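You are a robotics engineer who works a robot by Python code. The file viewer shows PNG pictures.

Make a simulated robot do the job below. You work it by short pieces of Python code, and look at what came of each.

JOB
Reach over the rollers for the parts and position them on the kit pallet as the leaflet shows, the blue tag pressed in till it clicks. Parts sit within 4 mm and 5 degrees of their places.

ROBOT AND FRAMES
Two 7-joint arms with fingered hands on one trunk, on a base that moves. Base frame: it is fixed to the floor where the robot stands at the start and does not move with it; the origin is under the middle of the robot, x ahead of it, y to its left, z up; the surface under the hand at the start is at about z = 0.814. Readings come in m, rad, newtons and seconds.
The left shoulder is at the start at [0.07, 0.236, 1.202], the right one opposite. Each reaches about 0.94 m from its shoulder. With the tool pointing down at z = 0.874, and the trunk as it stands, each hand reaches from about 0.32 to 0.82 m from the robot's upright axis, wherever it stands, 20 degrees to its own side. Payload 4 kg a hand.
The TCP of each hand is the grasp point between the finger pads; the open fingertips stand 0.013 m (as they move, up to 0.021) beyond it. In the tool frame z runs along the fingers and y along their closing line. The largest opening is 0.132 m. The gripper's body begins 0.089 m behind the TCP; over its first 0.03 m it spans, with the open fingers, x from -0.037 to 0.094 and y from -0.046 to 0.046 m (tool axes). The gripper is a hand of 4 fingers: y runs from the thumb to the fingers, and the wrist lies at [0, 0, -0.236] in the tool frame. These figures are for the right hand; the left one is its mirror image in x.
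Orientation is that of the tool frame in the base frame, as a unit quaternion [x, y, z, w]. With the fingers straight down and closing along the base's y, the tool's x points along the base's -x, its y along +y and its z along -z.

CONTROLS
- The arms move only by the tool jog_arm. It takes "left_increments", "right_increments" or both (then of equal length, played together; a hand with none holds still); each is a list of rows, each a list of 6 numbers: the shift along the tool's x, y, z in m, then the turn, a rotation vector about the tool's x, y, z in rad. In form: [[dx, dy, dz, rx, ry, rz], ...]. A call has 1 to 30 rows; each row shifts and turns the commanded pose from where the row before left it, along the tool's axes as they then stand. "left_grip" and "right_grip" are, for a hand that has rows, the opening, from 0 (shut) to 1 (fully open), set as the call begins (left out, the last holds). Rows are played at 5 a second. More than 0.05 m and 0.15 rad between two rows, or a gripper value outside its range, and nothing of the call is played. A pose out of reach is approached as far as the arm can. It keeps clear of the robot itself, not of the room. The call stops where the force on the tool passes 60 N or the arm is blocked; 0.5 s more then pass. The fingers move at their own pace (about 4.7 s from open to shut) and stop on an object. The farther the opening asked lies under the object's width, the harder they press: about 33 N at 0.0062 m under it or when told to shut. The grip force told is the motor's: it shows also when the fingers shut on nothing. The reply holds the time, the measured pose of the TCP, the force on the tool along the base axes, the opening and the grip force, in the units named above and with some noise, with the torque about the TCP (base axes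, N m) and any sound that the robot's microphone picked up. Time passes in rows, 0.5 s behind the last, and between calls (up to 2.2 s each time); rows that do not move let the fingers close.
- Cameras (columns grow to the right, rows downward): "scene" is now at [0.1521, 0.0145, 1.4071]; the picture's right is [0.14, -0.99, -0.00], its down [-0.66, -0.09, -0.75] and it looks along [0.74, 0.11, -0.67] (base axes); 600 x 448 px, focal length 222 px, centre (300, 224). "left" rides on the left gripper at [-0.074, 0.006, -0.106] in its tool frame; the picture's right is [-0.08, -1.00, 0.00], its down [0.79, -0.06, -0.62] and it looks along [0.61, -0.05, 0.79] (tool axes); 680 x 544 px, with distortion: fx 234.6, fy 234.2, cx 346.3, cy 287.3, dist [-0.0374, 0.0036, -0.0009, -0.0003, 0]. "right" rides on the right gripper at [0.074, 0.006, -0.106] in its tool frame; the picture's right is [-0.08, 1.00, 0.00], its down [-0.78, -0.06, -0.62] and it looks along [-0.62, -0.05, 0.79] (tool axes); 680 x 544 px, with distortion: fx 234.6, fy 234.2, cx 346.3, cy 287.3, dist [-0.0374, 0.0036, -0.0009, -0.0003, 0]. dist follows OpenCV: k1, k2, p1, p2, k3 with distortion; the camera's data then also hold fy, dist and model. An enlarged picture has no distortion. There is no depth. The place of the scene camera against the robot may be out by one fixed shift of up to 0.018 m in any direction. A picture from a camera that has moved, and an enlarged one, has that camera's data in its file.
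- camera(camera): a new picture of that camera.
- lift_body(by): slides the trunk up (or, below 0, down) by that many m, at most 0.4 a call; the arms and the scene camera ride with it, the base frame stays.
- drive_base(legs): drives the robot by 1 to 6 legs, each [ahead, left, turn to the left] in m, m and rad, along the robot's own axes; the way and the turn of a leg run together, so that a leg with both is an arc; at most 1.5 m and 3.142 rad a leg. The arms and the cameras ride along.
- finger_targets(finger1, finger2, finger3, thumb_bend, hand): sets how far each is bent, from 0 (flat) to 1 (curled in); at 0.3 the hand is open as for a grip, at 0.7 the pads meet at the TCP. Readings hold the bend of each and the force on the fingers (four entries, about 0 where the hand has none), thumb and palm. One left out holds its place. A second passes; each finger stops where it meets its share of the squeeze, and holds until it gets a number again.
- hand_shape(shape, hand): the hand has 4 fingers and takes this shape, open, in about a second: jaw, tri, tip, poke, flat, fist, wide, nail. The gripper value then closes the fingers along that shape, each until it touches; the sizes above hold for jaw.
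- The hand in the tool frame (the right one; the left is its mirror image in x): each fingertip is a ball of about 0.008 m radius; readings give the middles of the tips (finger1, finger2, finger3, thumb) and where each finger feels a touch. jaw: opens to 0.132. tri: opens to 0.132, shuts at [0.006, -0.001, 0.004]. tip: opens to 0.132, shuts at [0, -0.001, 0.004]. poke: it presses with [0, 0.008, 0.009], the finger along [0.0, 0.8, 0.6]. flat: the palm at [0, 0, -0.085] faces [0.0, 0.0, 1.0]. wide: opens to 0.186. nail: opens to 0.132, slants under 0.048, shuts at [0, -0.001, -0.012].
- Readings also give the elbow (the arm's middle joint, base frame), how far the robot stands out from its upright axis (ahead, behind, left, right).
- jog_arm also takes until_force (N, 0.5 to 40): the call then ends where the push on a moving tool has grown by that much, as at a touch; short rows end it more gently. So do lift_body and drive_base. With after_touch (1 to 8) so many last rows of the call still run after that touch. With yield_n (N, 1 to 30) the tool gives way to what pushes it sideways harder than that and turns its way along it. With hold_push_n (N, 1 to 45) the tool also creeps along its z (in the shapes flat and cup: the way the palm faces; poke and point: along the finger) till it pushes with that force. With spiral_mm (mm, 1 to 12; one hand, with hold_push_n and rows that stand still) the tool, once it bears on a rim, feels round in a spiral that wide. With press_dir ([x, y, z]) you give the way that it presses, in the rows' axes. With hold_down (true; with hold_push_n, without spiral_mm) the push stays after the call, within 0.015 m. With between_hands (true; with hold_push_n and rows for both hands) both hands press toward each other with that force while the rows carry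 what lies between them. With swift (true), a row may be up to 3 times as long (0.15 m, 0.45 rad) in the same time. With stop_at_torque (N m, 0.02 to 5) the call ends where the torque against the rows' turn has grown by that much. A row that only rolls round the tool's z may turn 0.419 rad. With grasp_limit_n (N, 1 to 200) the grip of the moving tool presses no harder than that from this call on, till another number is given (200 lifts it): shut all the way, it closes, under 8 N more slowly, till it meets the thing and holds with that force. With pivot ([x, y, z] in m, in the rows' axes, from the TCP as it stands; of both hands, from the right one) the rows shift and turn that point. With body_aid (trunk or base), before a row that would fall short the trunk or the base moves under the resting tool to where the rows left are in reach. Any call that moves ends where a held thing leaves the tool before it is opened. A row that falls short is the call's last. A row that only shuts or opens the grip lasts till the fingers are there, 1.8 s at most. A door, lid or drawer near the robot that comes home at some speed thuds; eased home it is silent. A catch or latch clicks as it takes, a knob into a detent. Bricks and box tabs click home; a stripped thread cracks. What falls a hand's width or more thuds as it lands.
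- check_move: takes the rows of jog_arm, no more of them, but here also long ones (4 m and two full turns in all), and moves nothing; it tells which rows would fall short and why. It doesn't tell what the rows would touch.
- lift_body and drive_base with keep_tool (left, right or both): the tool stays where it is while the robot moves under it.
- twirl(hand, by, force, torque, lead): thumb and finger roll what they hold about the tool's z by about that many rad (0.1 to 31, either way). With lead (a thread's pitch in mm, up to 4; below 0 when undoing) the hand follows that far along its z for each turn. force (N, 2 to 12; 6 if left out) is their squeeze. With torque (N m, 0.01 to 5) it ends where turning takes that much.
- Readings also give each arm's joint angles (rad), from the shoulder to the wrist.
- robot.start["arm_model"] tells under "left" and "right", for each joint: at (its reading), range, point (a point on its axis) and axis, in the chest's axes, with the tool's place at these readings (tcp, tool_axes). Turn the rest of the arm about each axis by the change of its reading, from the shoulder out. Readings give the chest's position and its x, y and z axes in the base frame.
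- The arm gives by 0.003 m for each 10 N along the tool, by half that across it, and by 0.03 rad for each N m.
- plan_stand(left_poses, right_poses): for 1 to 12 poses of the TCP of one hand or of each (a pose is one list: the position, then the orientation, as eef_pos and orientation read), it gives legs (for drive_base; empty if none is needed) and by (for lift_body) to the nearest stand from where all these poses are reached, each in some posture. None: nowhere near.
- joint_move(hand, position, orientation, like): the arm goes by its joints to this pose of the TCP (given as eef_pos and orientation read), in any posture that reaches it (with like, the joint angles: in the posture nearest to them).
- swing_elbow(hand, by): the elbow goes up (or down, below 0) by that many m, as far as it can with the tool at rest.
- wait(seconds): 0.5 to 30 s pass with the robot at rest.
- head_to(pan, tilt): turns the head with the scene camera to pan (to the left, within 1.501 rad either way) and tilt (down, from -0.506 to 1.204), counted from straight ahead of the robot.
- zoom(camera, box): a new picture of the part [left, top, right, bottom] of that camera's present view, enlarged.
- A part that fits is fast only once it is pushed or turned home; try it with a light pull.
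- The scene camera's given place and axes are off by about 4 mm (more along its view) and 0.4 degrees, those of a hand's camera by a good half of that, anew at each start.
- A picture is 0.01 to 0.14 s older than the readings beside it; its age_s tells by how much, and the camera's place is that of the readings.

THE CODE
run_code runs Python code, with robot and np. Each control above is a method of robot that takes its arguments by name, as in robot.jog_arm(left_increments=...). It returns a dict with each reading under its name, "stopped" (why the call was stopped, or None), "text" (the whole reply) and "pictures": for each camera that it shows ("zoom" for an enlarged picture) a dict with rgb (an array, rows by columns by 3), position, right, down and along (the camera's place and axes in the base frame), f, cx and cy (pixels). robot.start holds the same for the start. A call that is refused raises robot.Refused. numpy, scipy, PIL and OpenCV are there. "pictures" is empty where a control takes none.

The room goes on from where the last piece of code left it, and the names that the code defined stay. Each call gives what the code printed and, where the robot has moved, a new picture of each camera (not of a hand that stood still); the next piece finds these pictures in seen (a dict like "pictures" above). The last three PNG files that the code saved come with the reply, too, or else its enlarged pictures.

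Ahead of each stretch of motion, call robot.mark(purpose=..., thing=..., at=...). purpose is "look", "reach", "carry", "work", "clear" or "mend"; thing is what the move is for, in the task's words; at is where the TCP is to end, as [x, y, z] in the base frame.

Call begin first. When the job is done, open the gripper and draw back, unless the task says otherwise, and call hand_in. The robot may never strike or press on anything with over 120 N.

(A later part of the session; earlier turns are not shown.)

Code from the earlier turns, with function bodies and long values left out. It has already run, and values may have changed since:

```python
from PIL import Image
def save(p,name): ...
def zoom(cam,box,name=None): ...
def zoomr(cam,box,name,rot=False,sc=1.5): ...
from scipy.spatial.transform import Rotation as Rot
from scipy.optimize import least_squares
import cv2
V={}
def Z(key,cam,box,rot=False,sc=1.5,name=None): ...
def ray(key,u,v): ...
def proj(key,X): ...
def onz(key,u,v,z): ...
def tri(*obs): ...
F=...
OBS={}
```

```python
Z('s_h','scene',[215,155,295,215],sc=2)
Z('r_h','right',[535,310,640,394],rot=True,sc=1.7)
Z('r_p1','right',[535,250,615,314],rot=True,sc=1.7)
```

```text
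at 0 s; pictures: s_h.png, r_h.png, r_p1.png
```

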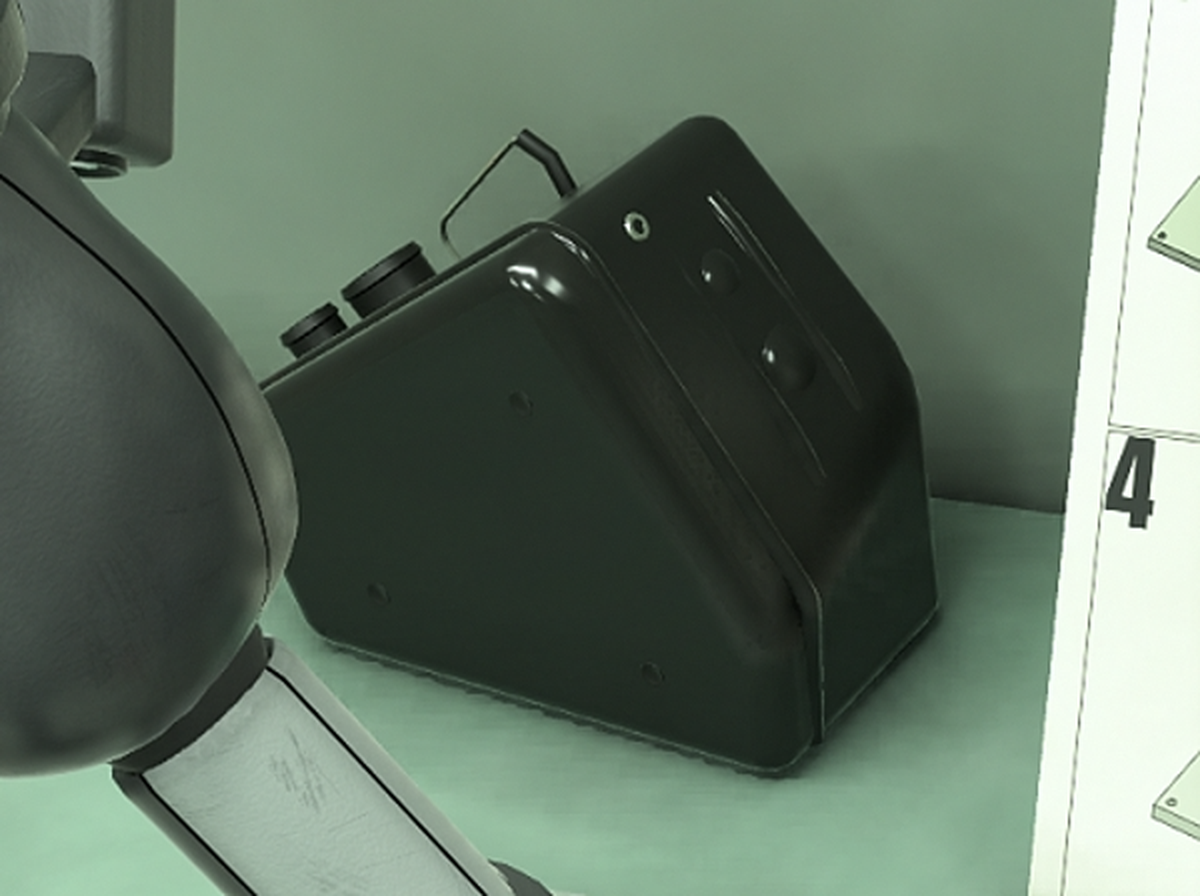

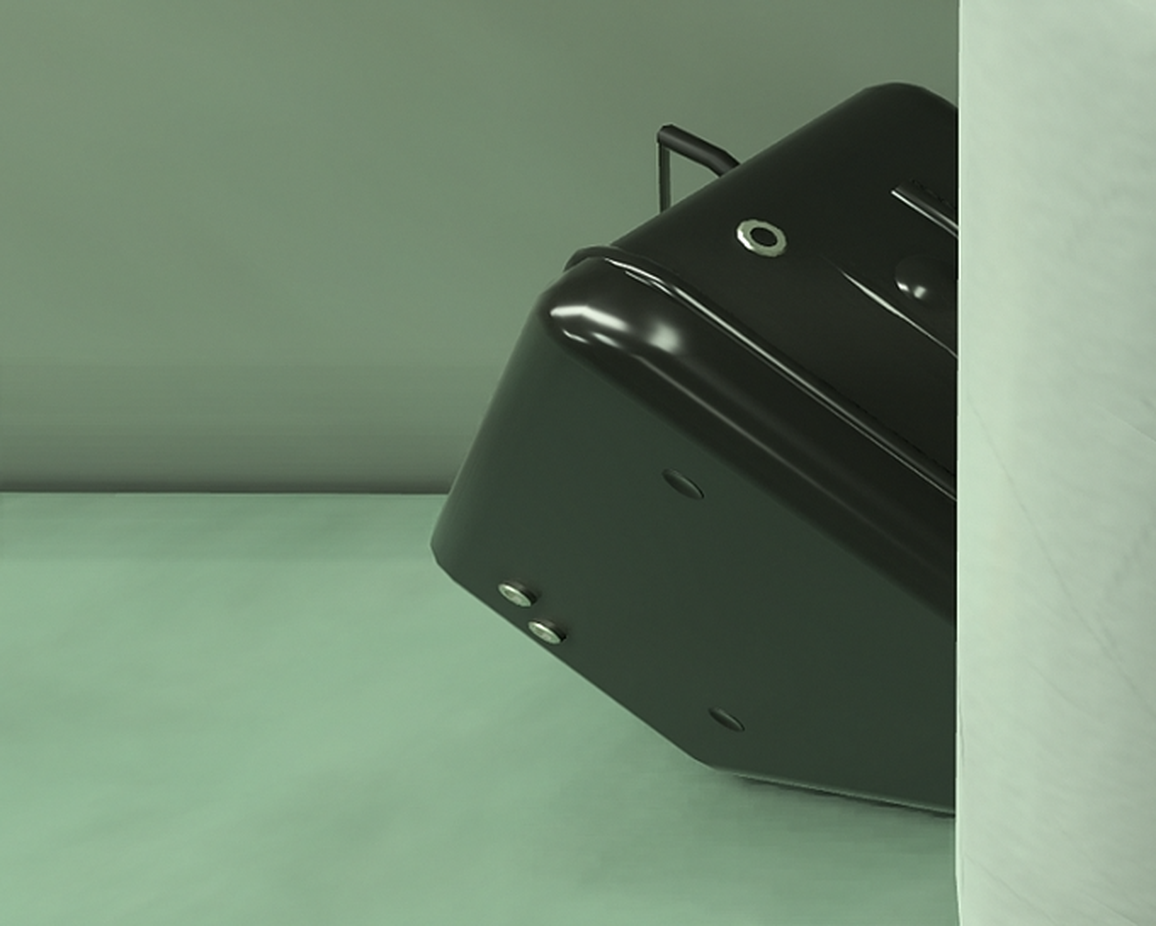

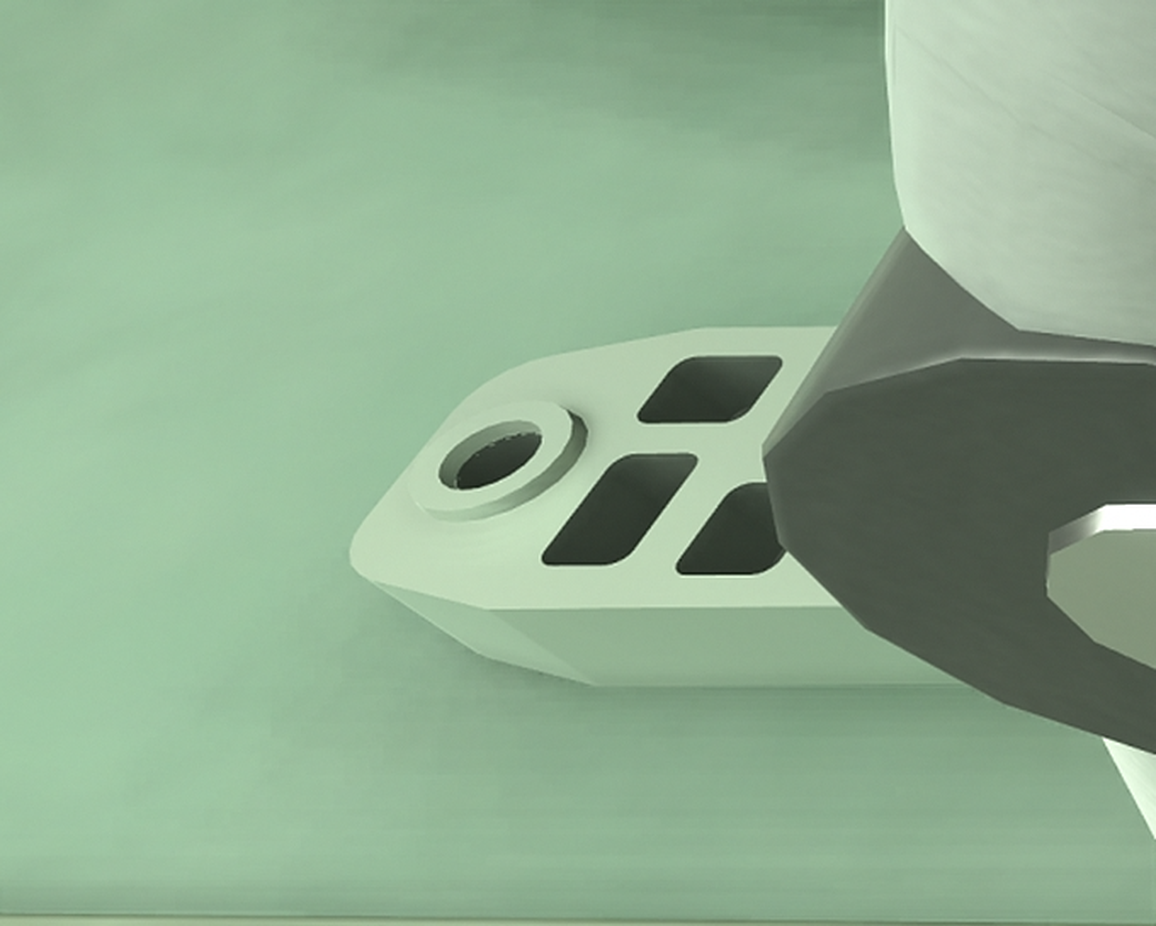

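```python
Z('s_p1','scene',[230,200,300,252],sc=2)
Z('s_p2','scene',[370,197,446,254],sc=2)
Z('r_p2','right',[240,262,360,358],rot=True,sc=1.7)
```

```text
at 0 s; pictures: s_p1.png, s_p2.png, r_p2.png
```

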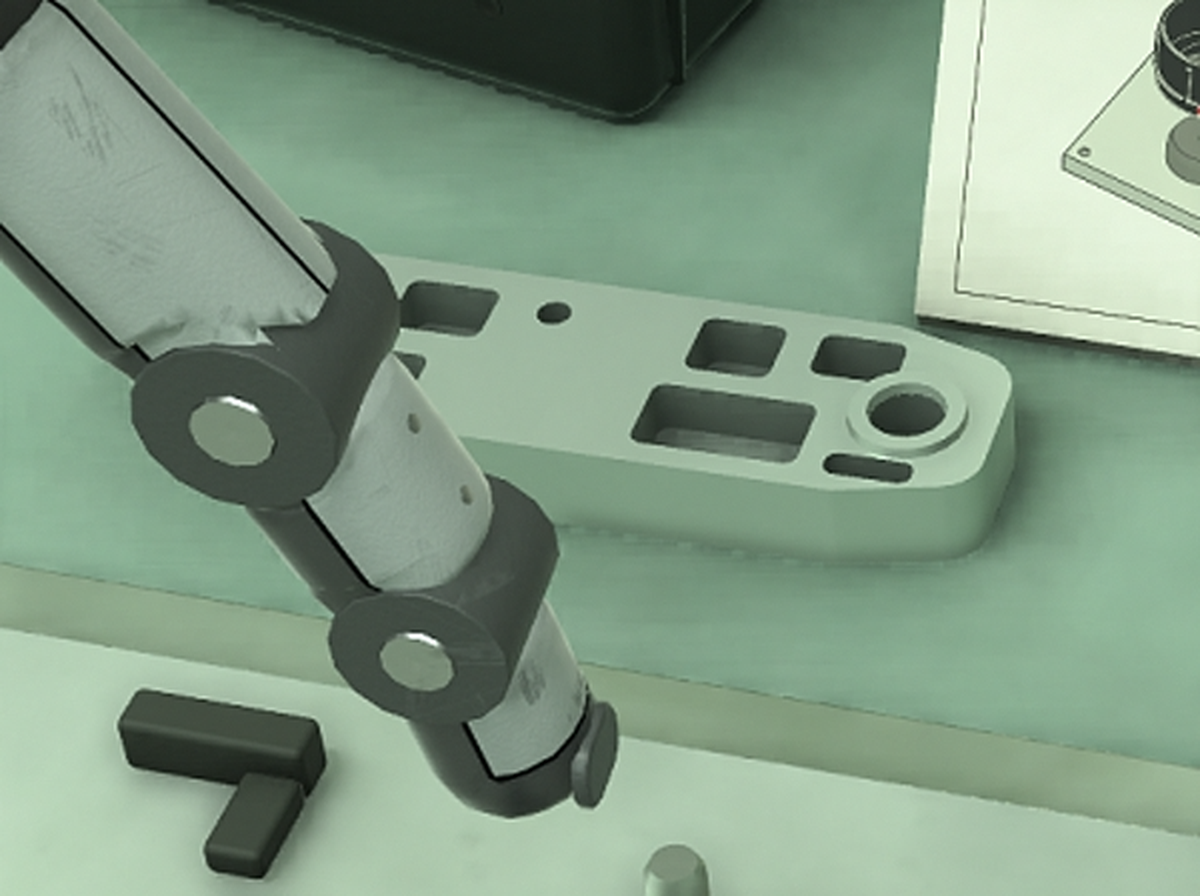

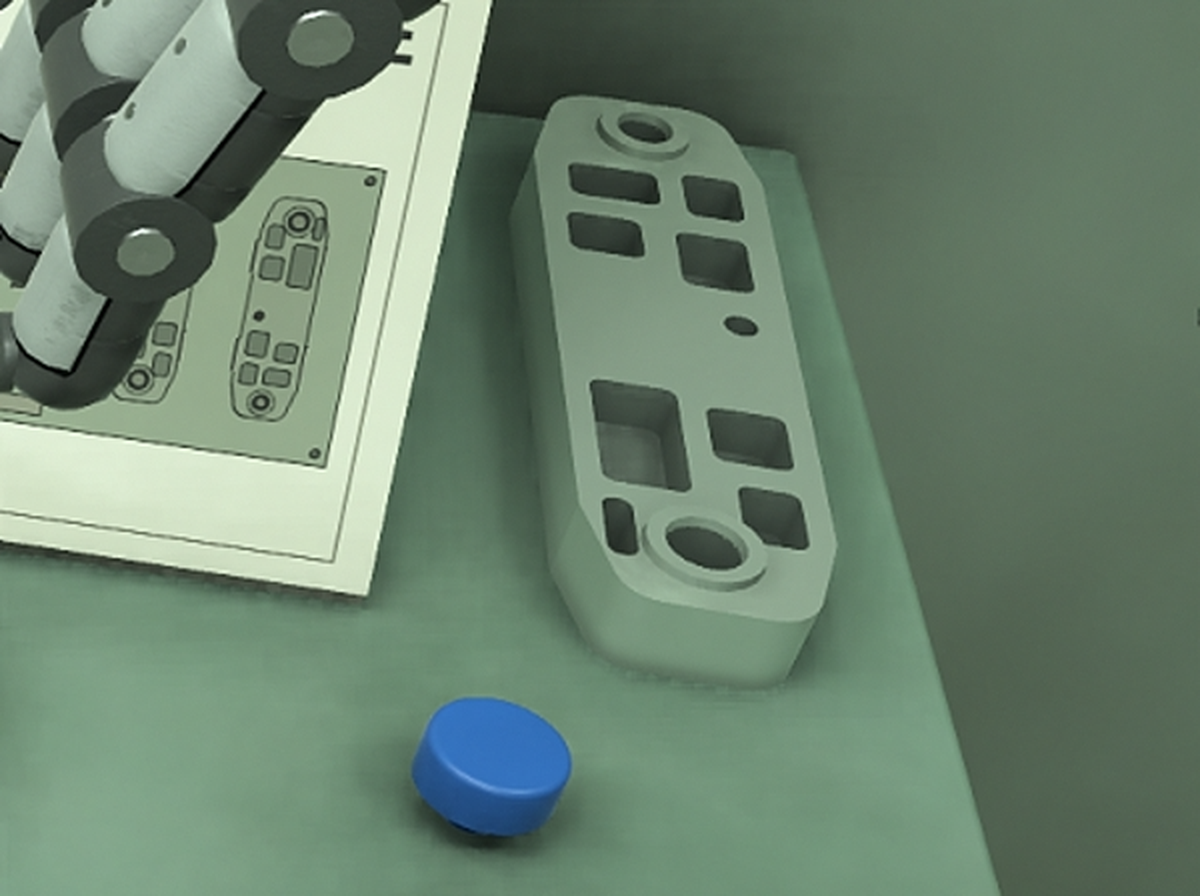

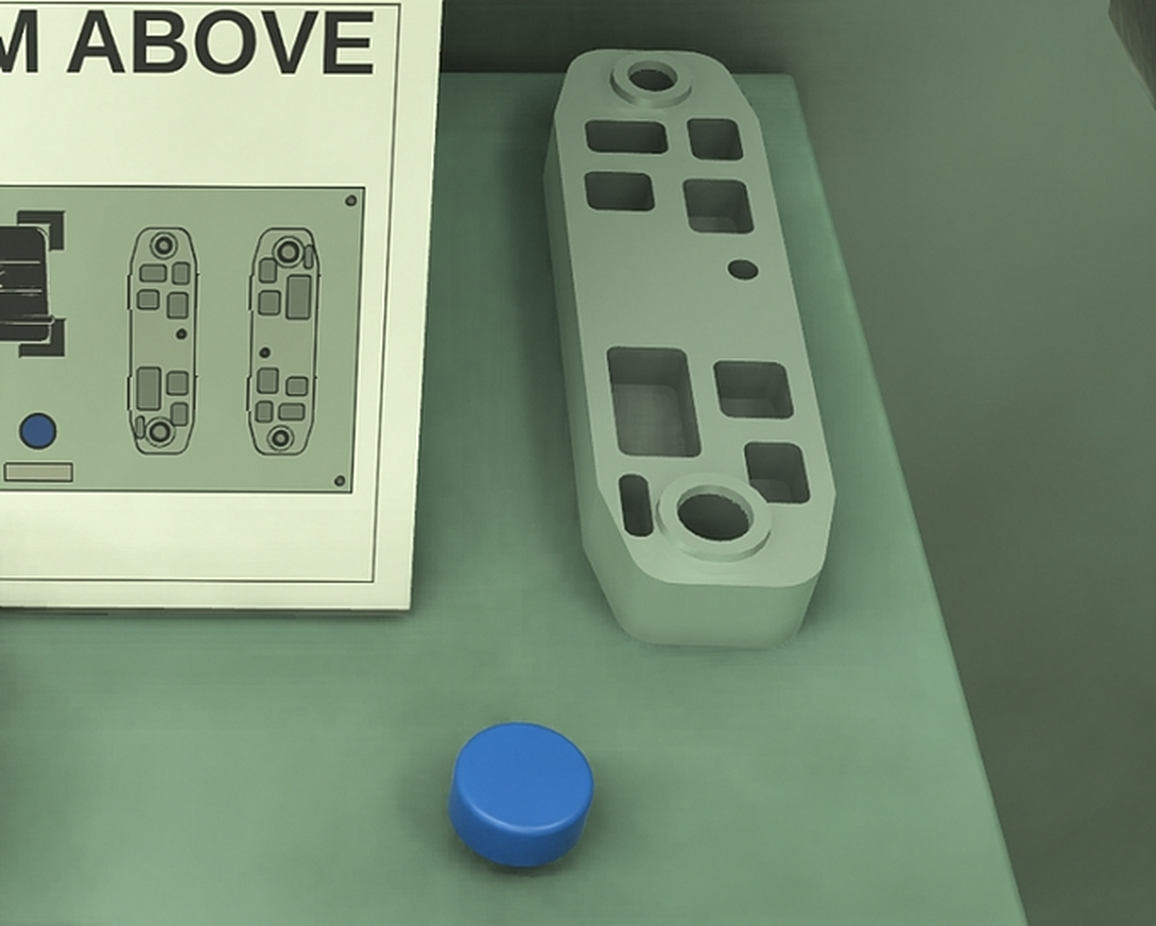

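```python
def add(n,*obs):
    OBS.setdefault(n,[]).extend(obs)
add('scrNL',('s_left',146,695),('l_left',347,732))
add('scrFL',('s_left',635,108),('r_left',215,70))
add('post',('s_left',448,571),('l_left',521,608))
add('sock',('s_left',783,671),('l_left',910,687),('r_left',133,735))
add('h_eye',('s_h',637,226),('r_h',763,237))
add('h_d1',('s_h',520,404),('r_h',683,485))
add('h_d2',('s_h',378,594),('r_h',726,719))
add('h_pipe',('s_h',522,135),('r_h',665,133))
add('P2s',('s_p2',741,326),('r_p2',743,270))
add('P2big',('s_p2',705,543),('r_p2',714,513))
add('P2mid',('s_p2',644,126),('r_p2',652,77))
add('tag',('s_p2',498,745),('r_p2',524,775))
add('lfBR',('s_p2',368,595),('r_p2',410,609))
add('lfd1',('s_p2',370,181),('r_p2',351,201))
add('lfd2',('s_p2',315,454),('r_p2',340,481))
add('benchFR',('s_p2',795,152),('r_p2',792,75))
CAL={c:np.zeros(6) for c in ['scene','left','right']}
def camframe(key,cal=None):
    p=V[key]; c=(cal or CAL)[p['cam']]
    if 'R0' not in p:
        R=np.stack([p['right'],p['down'],p['along']],1); U,_,Vt=np.linalg.svd(R); p['R0']=U@Vt
    R=p['R0']
    return np.array(p['position'])+R@c[:3], R@Rot.from_rotvec(c[3:]).as_matrix()
def camdir(key,u,v):
    p=V[key]; H,W=p['rgb'].shape[:2]
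    u=u/p['sx']; v=v/p['sy']
    if p['rot']: u=W-u; v=H-v
    d=np.array([(u-p['cx'])/p['f'],(v-p['cy'])/p['f'],1.]); return d/np.linalg.norm(d)
def ray(key,u,v):
    o,R=camframe(key); return o,R@camdir(key,u,v)
def proj(key,X):
    p=V[key]; H,W=p['rgb'].shape[:2]; o,R=camframe(key)
    d=(np.array(X)-o)@R
    u=p['cx']+p['f']*d[...,0]/d[...,2]; v=p['cy']+p['f']*d[...,1]/d[...,2]
    if p['rot']: u=W-u; v=H-v
    return np.stack([u*p['sx'],v*p['sy']],-1)
LEVEL=[[n for n in OBS if n[0]=='p' and n[1] in '1234'],['scrNR','scrFR','scrNL','scrFL'],['An','Bn','Af','Bf'],['P2big','P2mid']]
ZFIX={}
PT={}
def BA(verbose=True):
    names=[n for n in OBS if len(OBS[n])>=2]
    cams=['scene','left','right']
    x0=np.concatenate([CAL[c] for c in cams]+[tri(*OBS[n])[0] for n in names])
    ob=[(i,k,camdir(k,u,v)) for i,n in enumerate(names) for k,u,v in OBS[n]]
    keys=set(k for _,k,_ in ob)
    def res(x,det=False):
        cal={c:x[6*i:6*i+6] for i,c in enumerate(cams)}
        X=x[18:].reshape(-1,3); fr={k:camframe(k,cal) for k in keys}
        r=[];dd=[]
        for i,k,d in ob:
            o,R=fr[k]; e=(X[i]-o)@R; L=np.linalg.norm(e); e=e/L
            s=np.hypot(0.0007,0.0003/L)
            r.append((e-d)/s); dd.append((names[i],k,np.linalg.norm(e-d)*L*1000))
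        if det: return dd
        r.append(cal['scene']/np.array([.009,.009,.01,.005,.005,.005]))
        for c in ['left','right']: r.append(cal[c]/np.array([.0016,.0016,.0025,.003,.003,.003]))
        for g in LEVEL:
            z=np.array([X[names.index(n),2] for n in g if n in names]); r.append((z-z.mean())/0.0003)
        for n,(z,s) in ZFIX.items(): r.append([(X[names.index(n),2]-z)/s])
        return np.concatenate(r)
    s=least_squares(res,x0,loss='soft_l1',f_scale=2.,x_scale=0.001)
    for i,c in enumerate(cams): CAL[c]=s.x[6*i:6*i+6]
    for i,n in enumerate(names): PT[n]=s.x[18+3*i:21+3*i]
    if verbose:
        print({c:np.round(CAL[c]*1000,1) for c in cams},s.cost)
        dd=res(s.x,True)
        for n in names: print(n,PT[n],[(k,round(e,1)) for m,k,e in dd if m==n])
BA()
```

```text
{'scene': array([ 5.1, -3.9, 18.8,  1.3, -0.6,  1.3]), 'left': array([-0.2, -0.1, -3.2,  2.1,  2.3, -3.6]), 'right': array([-0.2, -1.4, -0.4,  1.2, -2. ,  1.9])} 20.339042551531957
scrNR [0.4084 0.0397 0.8324] [('s_pins', np.float64(0.2)), ('r_pins', np.float64(0.0)), ('l_pins', np.float64(0.2))]
scrFR [0.6557 0.0172 0.8323] [('s_pins', np.float64(0.2)), ('r_pins', np.float64(0.1))]
Bn [0.4522 0.0897 0.8551] [('s_pins', np.float64(0.1)), ('r_pins', np.float64(0.2)), ('l_pins', np.float64(0.1))]
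An [0.4666 0.1958 0.8553] [('s_pins', np.float64(0.5)), ('r_pins', np.float64(0.2)), ('l_pins', np.float64(0.3))]
Bf [0.6162 0.0729 0.8552] [('s_pins', np.float64(0.1)), ('l_pins', np.float64(0.0))]
Af [0.6295 0.1776 0.8551] [('s_pins', np.float64(1.1)), ('r_pins', np.float64(0.8))]
As [0.5532 0.17   0.8541] [('s_pins', np.float64(0.6)), ('r_pins', np.float64(0.4)), ('l_pins', np.float64(0.5))]
Bs [0.53   0.0985 0.8548] [('s_pins', np.float64(0.1)), ('r_pins', np.float64(0.4)), ('l_pins', np.float64(0.3))]
p1a [0.5187 0.2189 0.8355] [('s_pins', np.float64(0.1)), ('r_pins', np.float64(0.3)), ('l_pins', np.float64(0.2))]
p1b [0.5136 0.1597 0.8355] [('s_pins', np.float64(0.3)), ('r_pins', np.float64(0.2)), ('l_pins', np.float64(0.2))]
p1c [0.4893 0.2215 0.8355] [('s_pins', np.float64(0.4)), ('r_pins', np.float64(0.3)), ('l_pins', np.float64(0.2))]
p1d [0.4841 0.1622 0.8354] [('s_pins', np.float64(0.3)), ('r_pins', np.float64(0.3)), ('l_pins', np.float64(0.1))]
p2a [0.5093 0.115  0.8354] [('s_pins', np.float64(0.5)), ('r_pins', np.float64(0.3)), ('l_pins', np.float64(0.2))]
p2b [0.504  0.0551 0.8355] [('s_pins', np.float64(0.3)), ('r_pins', np.float64(0.2)), ('l_pins', np.float64(0.1))]
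p2c [0.48   0.1172 0.8355] [('s_pins', np.float64(0.6)), ('r_pins', np.float64(0.3)), ('l_pins', np.float64(0.3))]
p2d [0.4746 0.0575 0.8355] [('s_pins', np.float64(0.6)), ('r_pins', np.float64(0.2)), ('l_pins', np.float64(0.1))]
p3a [0.6084 0.2108 0.8355] [('s_pins', np.float64(0.3)), ('r_pins', np.float64(0.3)), ('l_pins', np.float64(0.1))]
p3b [0.6032 0.1516 0.8355] [('s_pins', np.float64(0.1)), ('r_pins', np.float64(0.1)), ('l_pins', np.float64(0.1))]
p3c [0.5785 0.2134 0.8354] [('s_pins', np.float64(0.5)), ('r_pins', np.float64(0.3)), ('l_pins', np.float64(0.2))]
p3d [0.5735 0.1542 0.8354] [('s_pins', np.float64(0.2)), ('r_pins', np.float64(0.3)), ('l_pins', np.float64(0.3))]
p4a [0.599  0.1064 0.8355] [('s_pins', np.float64(0.4)), ('r_pins', np.float64(0.4)), ('l_pins', np.float64(0.1))]
p4b [0.5938 0.047  0.8355] [('s_pins', np.float64(0.2)), ('r_pins', np.float64(0.3)), ('l_pins', np.float64(0.2))]
p4c [0.5692 0.1091 0.8354] [('s_pins', np.float64(0.4)), ('r_pins', np.float64(0.2)), ('l_pins', np.float64(0.2))]
p4d [0.564  0.0496 0.8355] [('s_pins', np.float64(0.3)), ('r_pins', np.float64(0.2)), ('l_pins', np.float64(0.1))]
scrNL [0.4489 0.4862 0.8323] [('s_left', np.float64(0.1)), ('l_left', np.float64(0.0))]
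scrFL [0.696  0.4627 0.8323] [('s_left', np.float64(0.4)), ('r_left', np.float64(0.4))]
post [0.488  0.4083 0.8526] [('s_left', np.float64(0.0)), ('l_left', np.float64(0.0))]
sock [0.4767 0.3038 0.8418] [('s_left', np.float64(0.1)), ('l_left', np.float64(0.2)), ('r_left', np.float64(0.3))]
h_eye [0.9493 0.2969 0.9636] [('s_h', np.float64(0.0)), ('r_h', np.float64(0.0))]
h_d1 [0.9158 0.3248 0.9261] [('s_h', np.float64(0.1)), ('r_h', np.float64(0.0))]
h_d2 [0.9343 0.3863 0.8463] [('s_h', np.float64(0.1)), ('r_h', np.float64(0.1))]
h_pipe [0.9999 0.3454 0.9617] [('s_h', np.float64(0.0)), ('r_h', np.float64(0.0))]
P2s [ 0.8858 -0.3433  0.8412] [('s_p2', np.float64(0.1)), ('r_p2', np.float64(0.0))]
P2big [ 0.8014 -0.3148  0.8434] [('s_p2', np.float64(0.2)), ('r_p2', np.float64(0.1))]
P2mid [ 0.9639 -0.3367  0.8434] [('s_p2', np.float64(0.4)), ('r_p2', np.float64(0.2))]
tag [ 0.7349 -0.2582  0.8376] [('s_p2', np.float64(0.0)), ('r_p2', np.float64(0.0))]
lfBR [ 0.7944 -0.2442  0.8237] [('s_p2', np.float64(0.1)), ('r_p2', np.float64(0.0))]
lfd1 [ 0.8439 -0.2305  0.9063] [('s_p2', np.float64(0.0)), ('r_p2', np.float64(0.0))]
lfd2 [ 0.8121 -0.2279  0.8503] [('s_p2', np.float64(0.1)), ('r_p2', np.float64(0.1))]
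benchFR [ 0.9884 -0.3878  0.8224] [('s_p2', np.float64(0.1)), ('r_p2', np.float64(0.1))]
at 0 s; pictures: none, as the robot has not moved
```

```python
Z('r_top','right',[318,295,388,351],rot=True,sc=1.5,name='tmp.png')
# homography leaflet px -> pallet frame (a ahead, b left), origin near-right screw
src=np.float32([(924,621),(941,195),(161,616),(141,190)])
dst=np.float32([(0,0),(0.25,0),(0,0.45),(0.25,0.45)])
S=2500
dpx=np.float32([((0.47-b)*S,(0.27-a)*S) for a,b in dst])
Hm=cv2.getPerspectiveTransform(src,dpx)
top=cv2.warpPerspective(np.array(V['r_top']['im']),Hm,(int(.49*S),int(.29*S)),flags=cv2.INTER_CUBIC)
Image.fromarray(top).save('top.png')
Z('s_lh','scene',[155,150,285,260],sc=2)
Z('s_rh','scene',[355,120,485,230],sc=2)
```

```text
at 0 s; pictures: top.png, s_lh.png, s_rh.png
```

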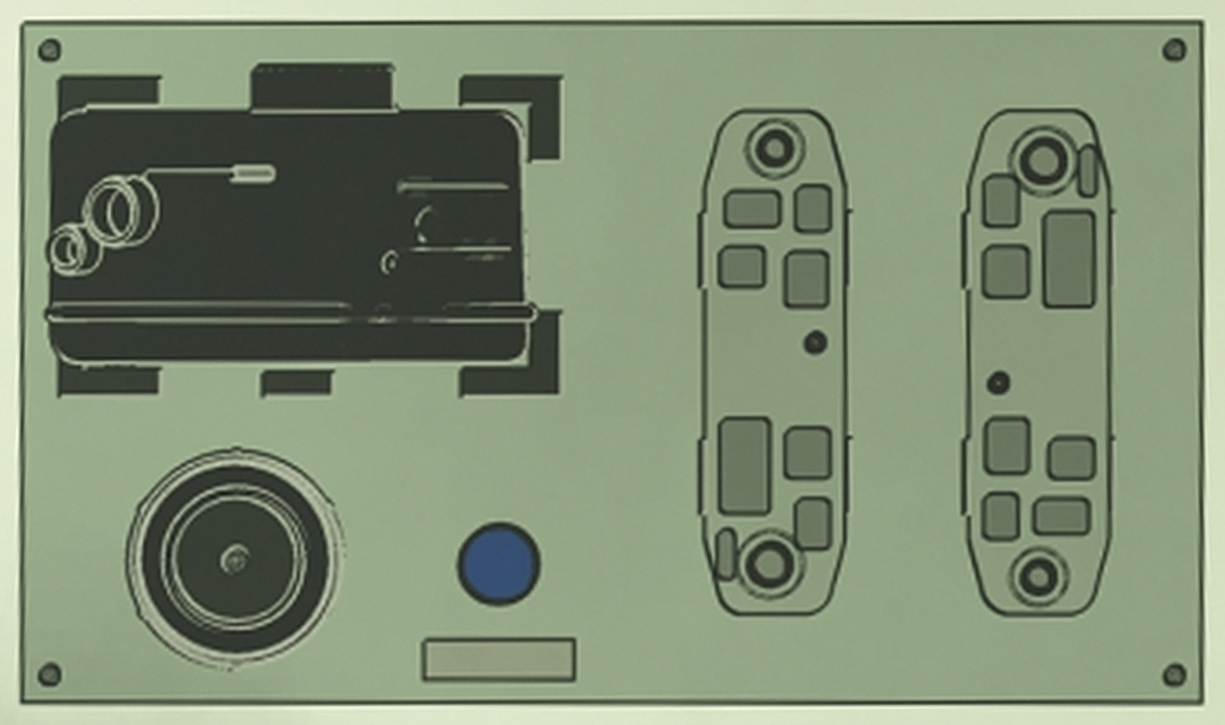

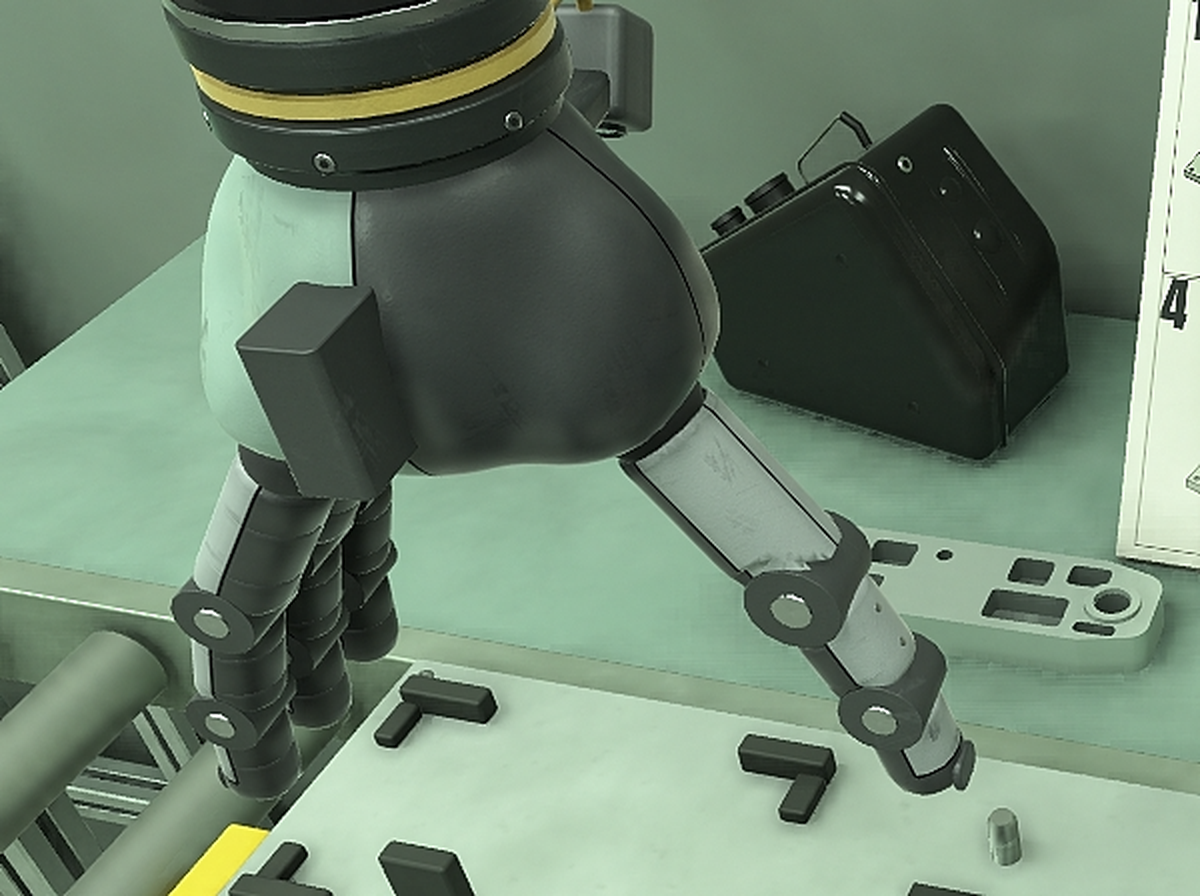

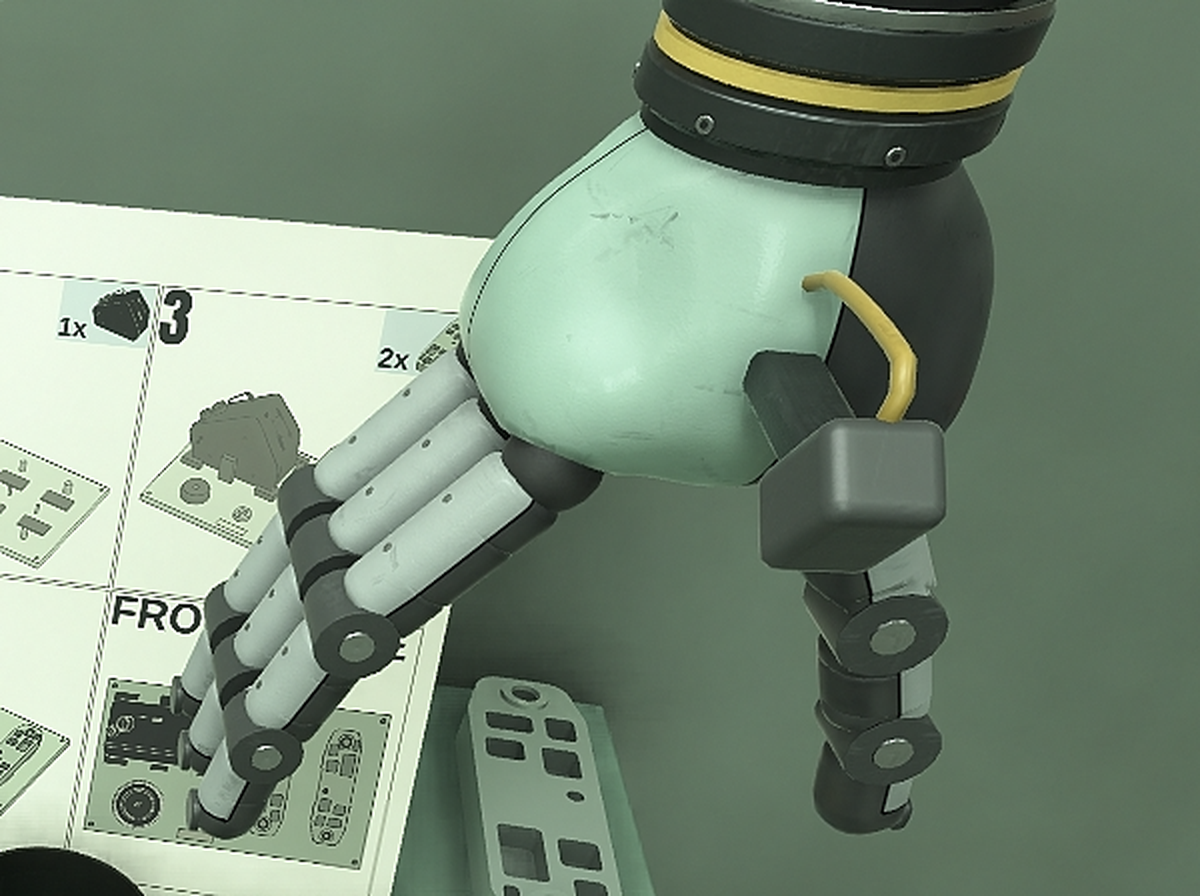

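```python
S0=robot.start
def pose(r,h): return np.array(r[h+'_eef_pos']),Rot.from_quat(r[h+'_orientation']).as_matrix()
def onplane(key,u,v,p0,n):
    o,d=ray(key,u,v); return o+d*((np.array(p0)-o)@n)/(d@n)
p,R=pose(S0,'right')
for nm,u,v,x in [('f j2',357,646,.034),('f j3',265,757,.033),('t j2',893,636,.012),('t j3',893,753,.011),('f base',552,468,.023),('f tip',228,803,.023),('t tip',855,795,0)]:
    print(nm,(onplane('s_rh',u,v,p+R[:,0]*x,R[:,0])-p)@R)
p,R=pose(S0,'left')
for nm,u,v,x in [('f j2',209,622,.034),('f j3',219,726,.033),('t j2',790,609,.012),('t j3',879,719,.011),('f tip',260,765,.023),('t tip',925,757,0)]:
    print(nm,(onplane('s_lh',u,v,p+R[:,0]*x,R[:,0])-p)@R)
Z('r_all','right',[0,0,680,544],rot=True,sc=1.7)
Z('s_low','scene',[60,230,480,448],sc=2)
Z('l_base','left',[250,170,520,420],sc=1.5)
```

```text
f j2 [ 0.034   0.0595 -0.0484]
f j3 [ 0.033   0.0711 -0.016 ]
t j2 [ 0.012  -0.0561 -0.047 ]
t j3 [ 0.011  -0.0702 -0.0155]
f base [ 0.023   0.0299 -0.0873]
f tip [0.023  0.0734 0.0063]
t tip [ 0.     -0.0748  0.0055]
f j2 [ 0.034   0.0577 -0.049 ]
f j3 [ 0.033   0.0696 -0.0164]
t j2 [ 0.012  -0.0564 -0.0471]
t j3 [ 0.011  -0.0705 -0.016 ]
f tip [0.023  0.0753 0.0072]
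t tip [ 0.     -0.0747  0.0067]
at 0 s; pictures: r_all.png, s_low.png, l_base.png
```

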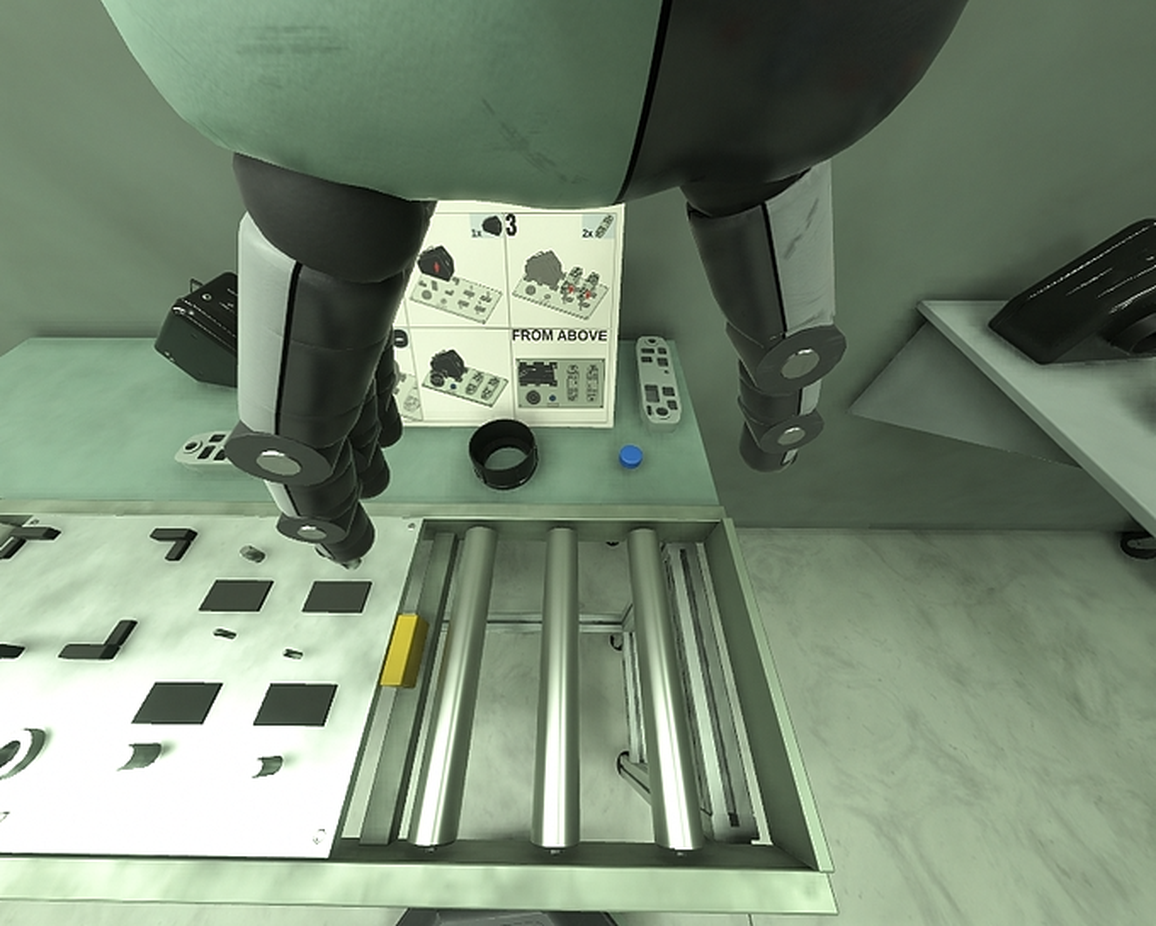

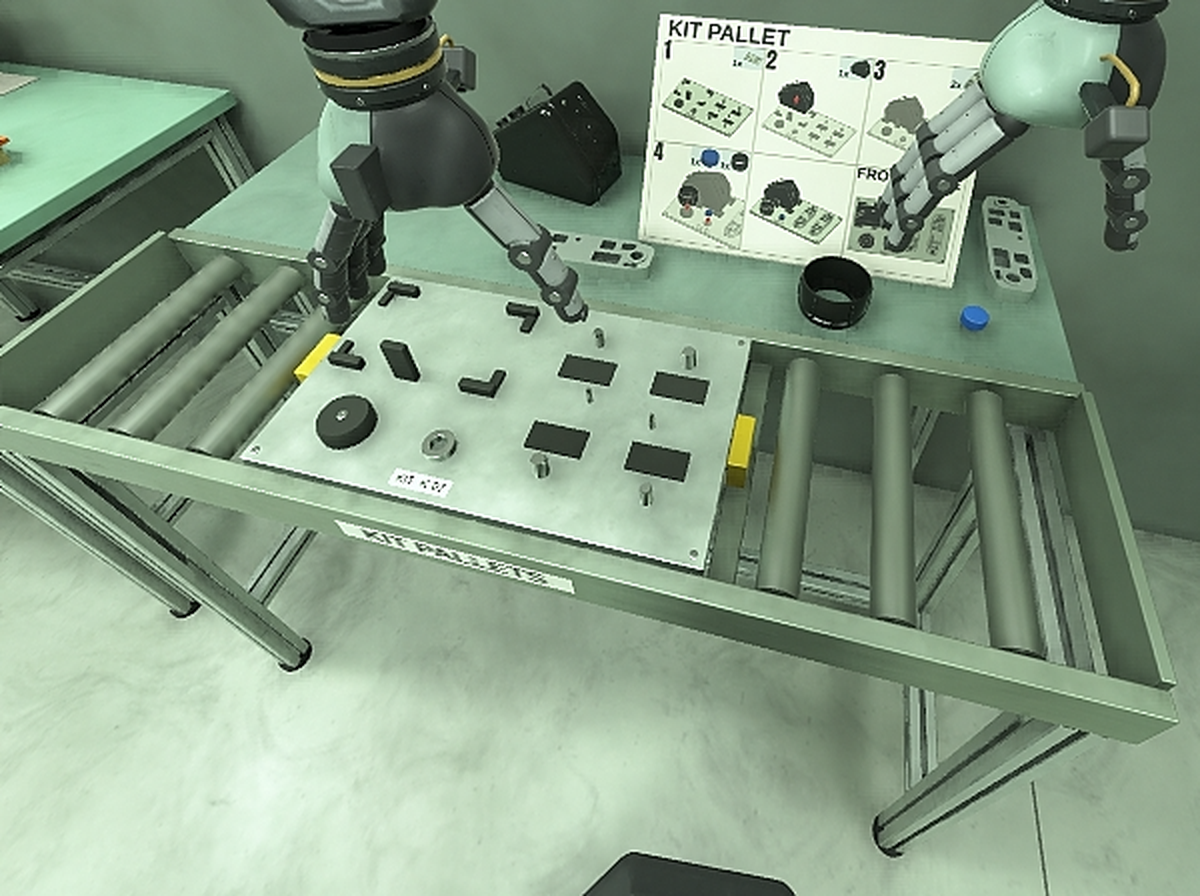

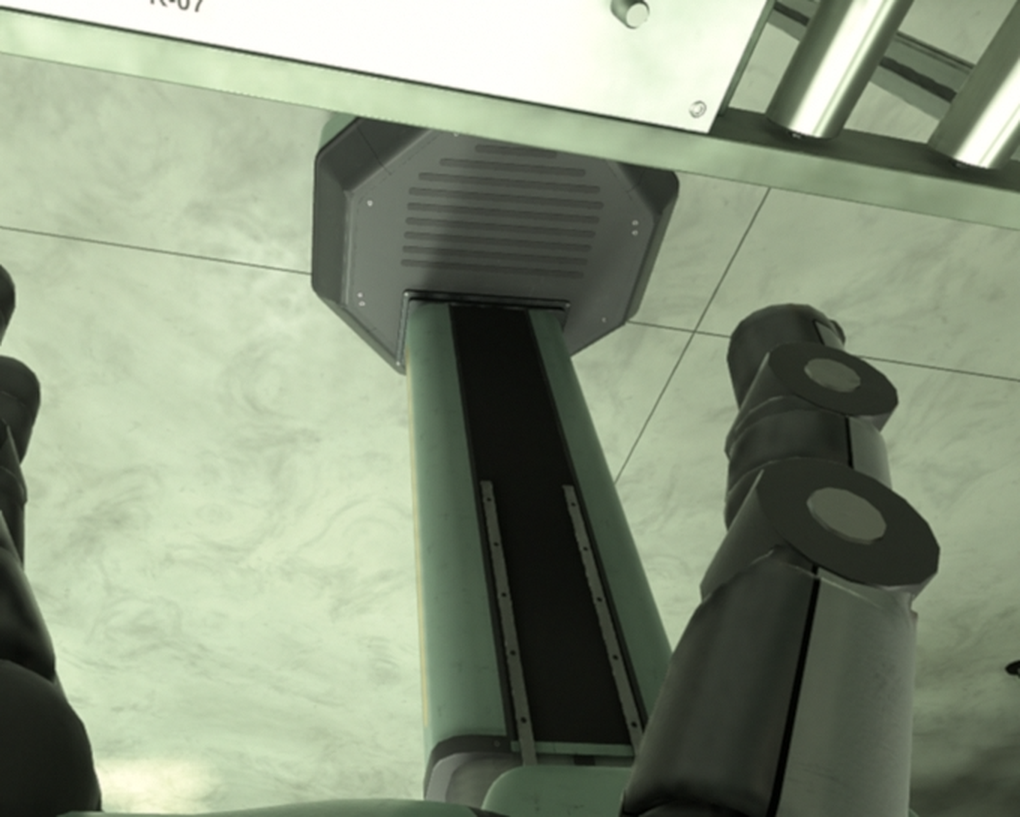

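```python
print('wall',onz('r_all',760,528,0),onz('r_all',1100,531,0),onz('s_low',1150,530,0))
print('legs',onz('s_low',888,840,0),onz('s_low',295,658,0),onz('r_all',625,765,0),onz('r_all',618,642,0))
print('bench far',onz('r_all',30,338,.818),onz('r_all',675,340,.818),onz('r_h',200,493,.818),onz('s_h',1000,506,.818))
print('base front',onz('s_low',700,865,.3),onz('s_low',700,865,.2))
print('ring',tri(('s_low',836,278),('r_all',501,443)))
print('leaflet TR',tri(('s_rh',880,270),('r_all',624,205)))
print('plate1 big',onz('s_p1',908,409,.8434),'mid',onz('r_p1',490,455,.8434),'s',onz('s_p1',554,313,.8412))
print('leaflet BL',onz('s_p1',917,315,.8237))
def Rdown(yaw):
    return Rot.from_euler('z',yaw,degrees=True).as_matrix()@np.diag([-1.,1,-1])
def P(pos,yaw): return list(map(float,pos))+list(map(float,Rot.from_matrix(Rdown(yaw)).as_quat()))
L=[P((.965,.31,.95),73),P((.965,.31,1.05),73),P((.615,.36,.965),85),P((.755,.25,.835),85),P((.534,.081,.85),175),P((.534,.081,.92),175),P((.735,-.085,.85),-5),P((.488,.408,.87),-5)]
Rr=[P((.883,-.325,.835),-8),P((.548,.187,.85),-5),P((.548,.187,.92),-5),P((.735,-.258,.84),-5),P((.477,.304,.86),30)]
r=robot.plan_stand(left_poses=L,right_poses=Rr); print(r['text'])
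r=robot.plan_stand(left_poses=L[:3]); print(r['text'])
r=robot.plan_stand(right_poses=Rr[:3]); print(r['text'])
```

```text
wall [ 0.9541 -0.8882  0.    ] [ 0.8459 -2.1051  0.    ] [ 0.9568 -0.9176  0.    ]
legs [ 0.3522 -0.2924  0.    ] [0.4569 0.819  0.    ] [ 0.3611 -0.2886  0.    ] [ 0.6345 -0.316   0.    ]
bench far [1.0954 0.7935 0.818 ] [ 0.996  -0.3912  0.818 ] [1.0844 0.634  0.818 ] [1.0486 0.2258 0.818 ]
base front [0.256  0.0079 0.3   ] [0.2639 0.0075 0.2   ]
ring (array([ 0.7449, -0.0889,  0.8657]), [0.0, 0.0])
leaflet TR (array([ 0.5002, -0.1622,  1.239 ]), [21.6, 21.6])
plate1 big [0.7765 0.1638 0.8434] mid [0.7899 0.3266 0.8434] s [0.7998 0.2502 0.8412]
leaflet BL [0.8308 0.1737 0.8237]
legs: None
by: None
legs: [[0.3, 0.075, 0.0], [0.0, 0.0, -0.262]]
by: 0.2
legs: [[0.3, 0.075, 0.0]]
by: 0.0
at 0 s; pictures: scene
```

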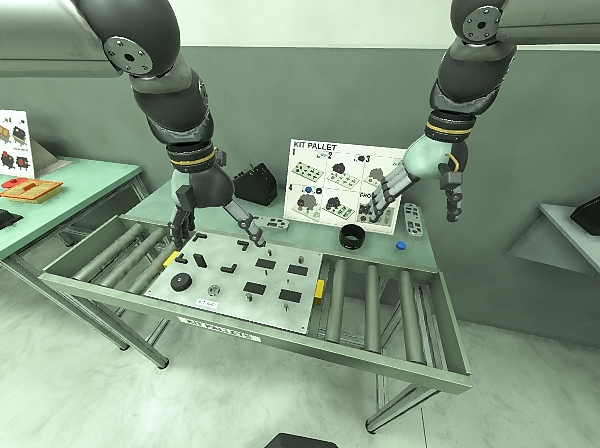

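```python
AM=robot.start['arm_model']
def rod(a,t):
    K=np.array([[0,-a[2],a[1]],[a[2],0,-a[0]],[-a[1],a[0],0]]); return np.eye(3)+np.sin(t)*K+(1-np.cos(t))*K@K
AMn={h:dict(at=np.array(m['at']),pt=np.array(m['point']),ax=np.array(m['axis'])/np.linalg.norm(m['axis'],axis=1)[:,None],tcp=np.array(m['tcp']),Rt=np.array(m['tool_axes']).T,rg=np.array(m['range'])) for h,m in AM.items()}
def fk(h,q):
    m=AMn[h]; R=np.eye(3); t=np.zeros(3); pts=[];axs=[]
    for i in range(7):
        p=R@m['pt'][i]+t; a=R@m['ax'][i]; pts.append(p); axs.append(a)
        Q=rod(a,q[i]-m['at'][i]); R=Q@R; t=Q@(t-p)+p
    return R@m['tcp']+t,R@m['Rt'],np.array(pts),np.array(axs)
def ik(h,p,Rg,q0,it=80,marg=0.02):
    m=AMn[h]; lo=m['rg'][:,0]+marg; hi=m['rg'][:,1]-marg; q=np.clip(np.array(q0,float),lo,hi)
    for k in range(it):
        x,R,pts,axs=fk(h,q)
        e=np.r_[p-x,0.3*Rot.from_matrix(Rg@R.T).as_rotvec()]
        if np.linalg.norm(e)<2e-4: break
        J=np.vstack([np.cross(axs,x-pts).T,0.3*axs.T]); free=np.ones(7,bool)
        for _ in range(3):
            Jf=J*free; dq=Jf.T@np.linalg.solve(Jf@Jf.T+1e-4*np.eye(6),e)
            bad=((q<=lo+1e-6)&(dq<0))|((q>=hi-1e-6)&(dq>0))
            if not bad.any(): break
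            free&=~bad
        s=min(1,0.3/max(1e-9,np.abs(dq).max())); q=np.clip(q+s*dq,lo,hi)
    return q,np.linalg.norm(e)
def tochest(st,p,R):
    Rc=Rot.from_euler('z',st[2],degrees=True).as_matrix(); return Rc.T@(np.array(p)-[st[0],st[1],1.2023+st[3]]),Rc.T@R
# reach maps for the left arm, tool down
for zz in [0.95,0.85,0.75,0.65]:
    print('z',zz)
    for x in np.arange(0.9,0.14,-0.05):
        s='%.2f '%x
        for y in np.arange(0.6,-0.41,-0.05):
            q0=AMn['left']['at'].copy(); q0[6]=0
            q,e=ik('left',*tochest((0,0,0,0),(x,y,zz),Rdown(100)),q0,it=40)
            s+='#' if e<1e-3 else '.'
        print(s)
```

```text
z 0.95
0.90 .....................
0.85 .....................
0.80 .....................
0.75 .....................
0.70 .....######..........
0.65 ..############.......
0.60 .##############......
0.55 ###############......
0.50 ################.....
0.45 ..##############.....
0.40 ....#############....
0.35 .....############....
0.30 ...........######....
0.25 ............####.....
0.20 .............###.....
0.15 .............##......
z 0.85
0.90 .....................
0.85 .....................
0.80 .....................
0.75 .....................
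0.70 ....#######..........
0.65 ..############.......
0.60 ###############......
0.55 ###############......
0.50 ################.....
0.45 ################.....
0.40 #################....
0.35 #################....
0.30 ####.#....######.....
0.25 ####.......#####.....
0.20 ####........###......
0.15 #.#..........#.......
z 0.75
0.90 .....................
0.85 .....................
0.80 .....................
0.75 .....................
0.70 .....#####...........
0.65 ..###########........
0.60 ##############.......
0.55 ###############......
0.50 ################.....
0.45 ################.....
0.40 ################.....
0.35 #################....
0.30 ################.....
0.25 ################.....
0.20 #####.....######.....
0.15 #####......####......
z 0.65
0.90 .....................
0.85 .....................
0.80 .....................
0.75 .....................
0.70 .....................
0.65 ....#######..........
0.60 .############........
0.55 ##############.......
0.50 ################.....
0.45 ################.....
0.40 ################.....
0.35 #################....
0.30 #################....
0.25 ##################...
0.20 ################.....
0.15 ################.#...
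at 0 s; pictures: none, as the robot has not moved
```

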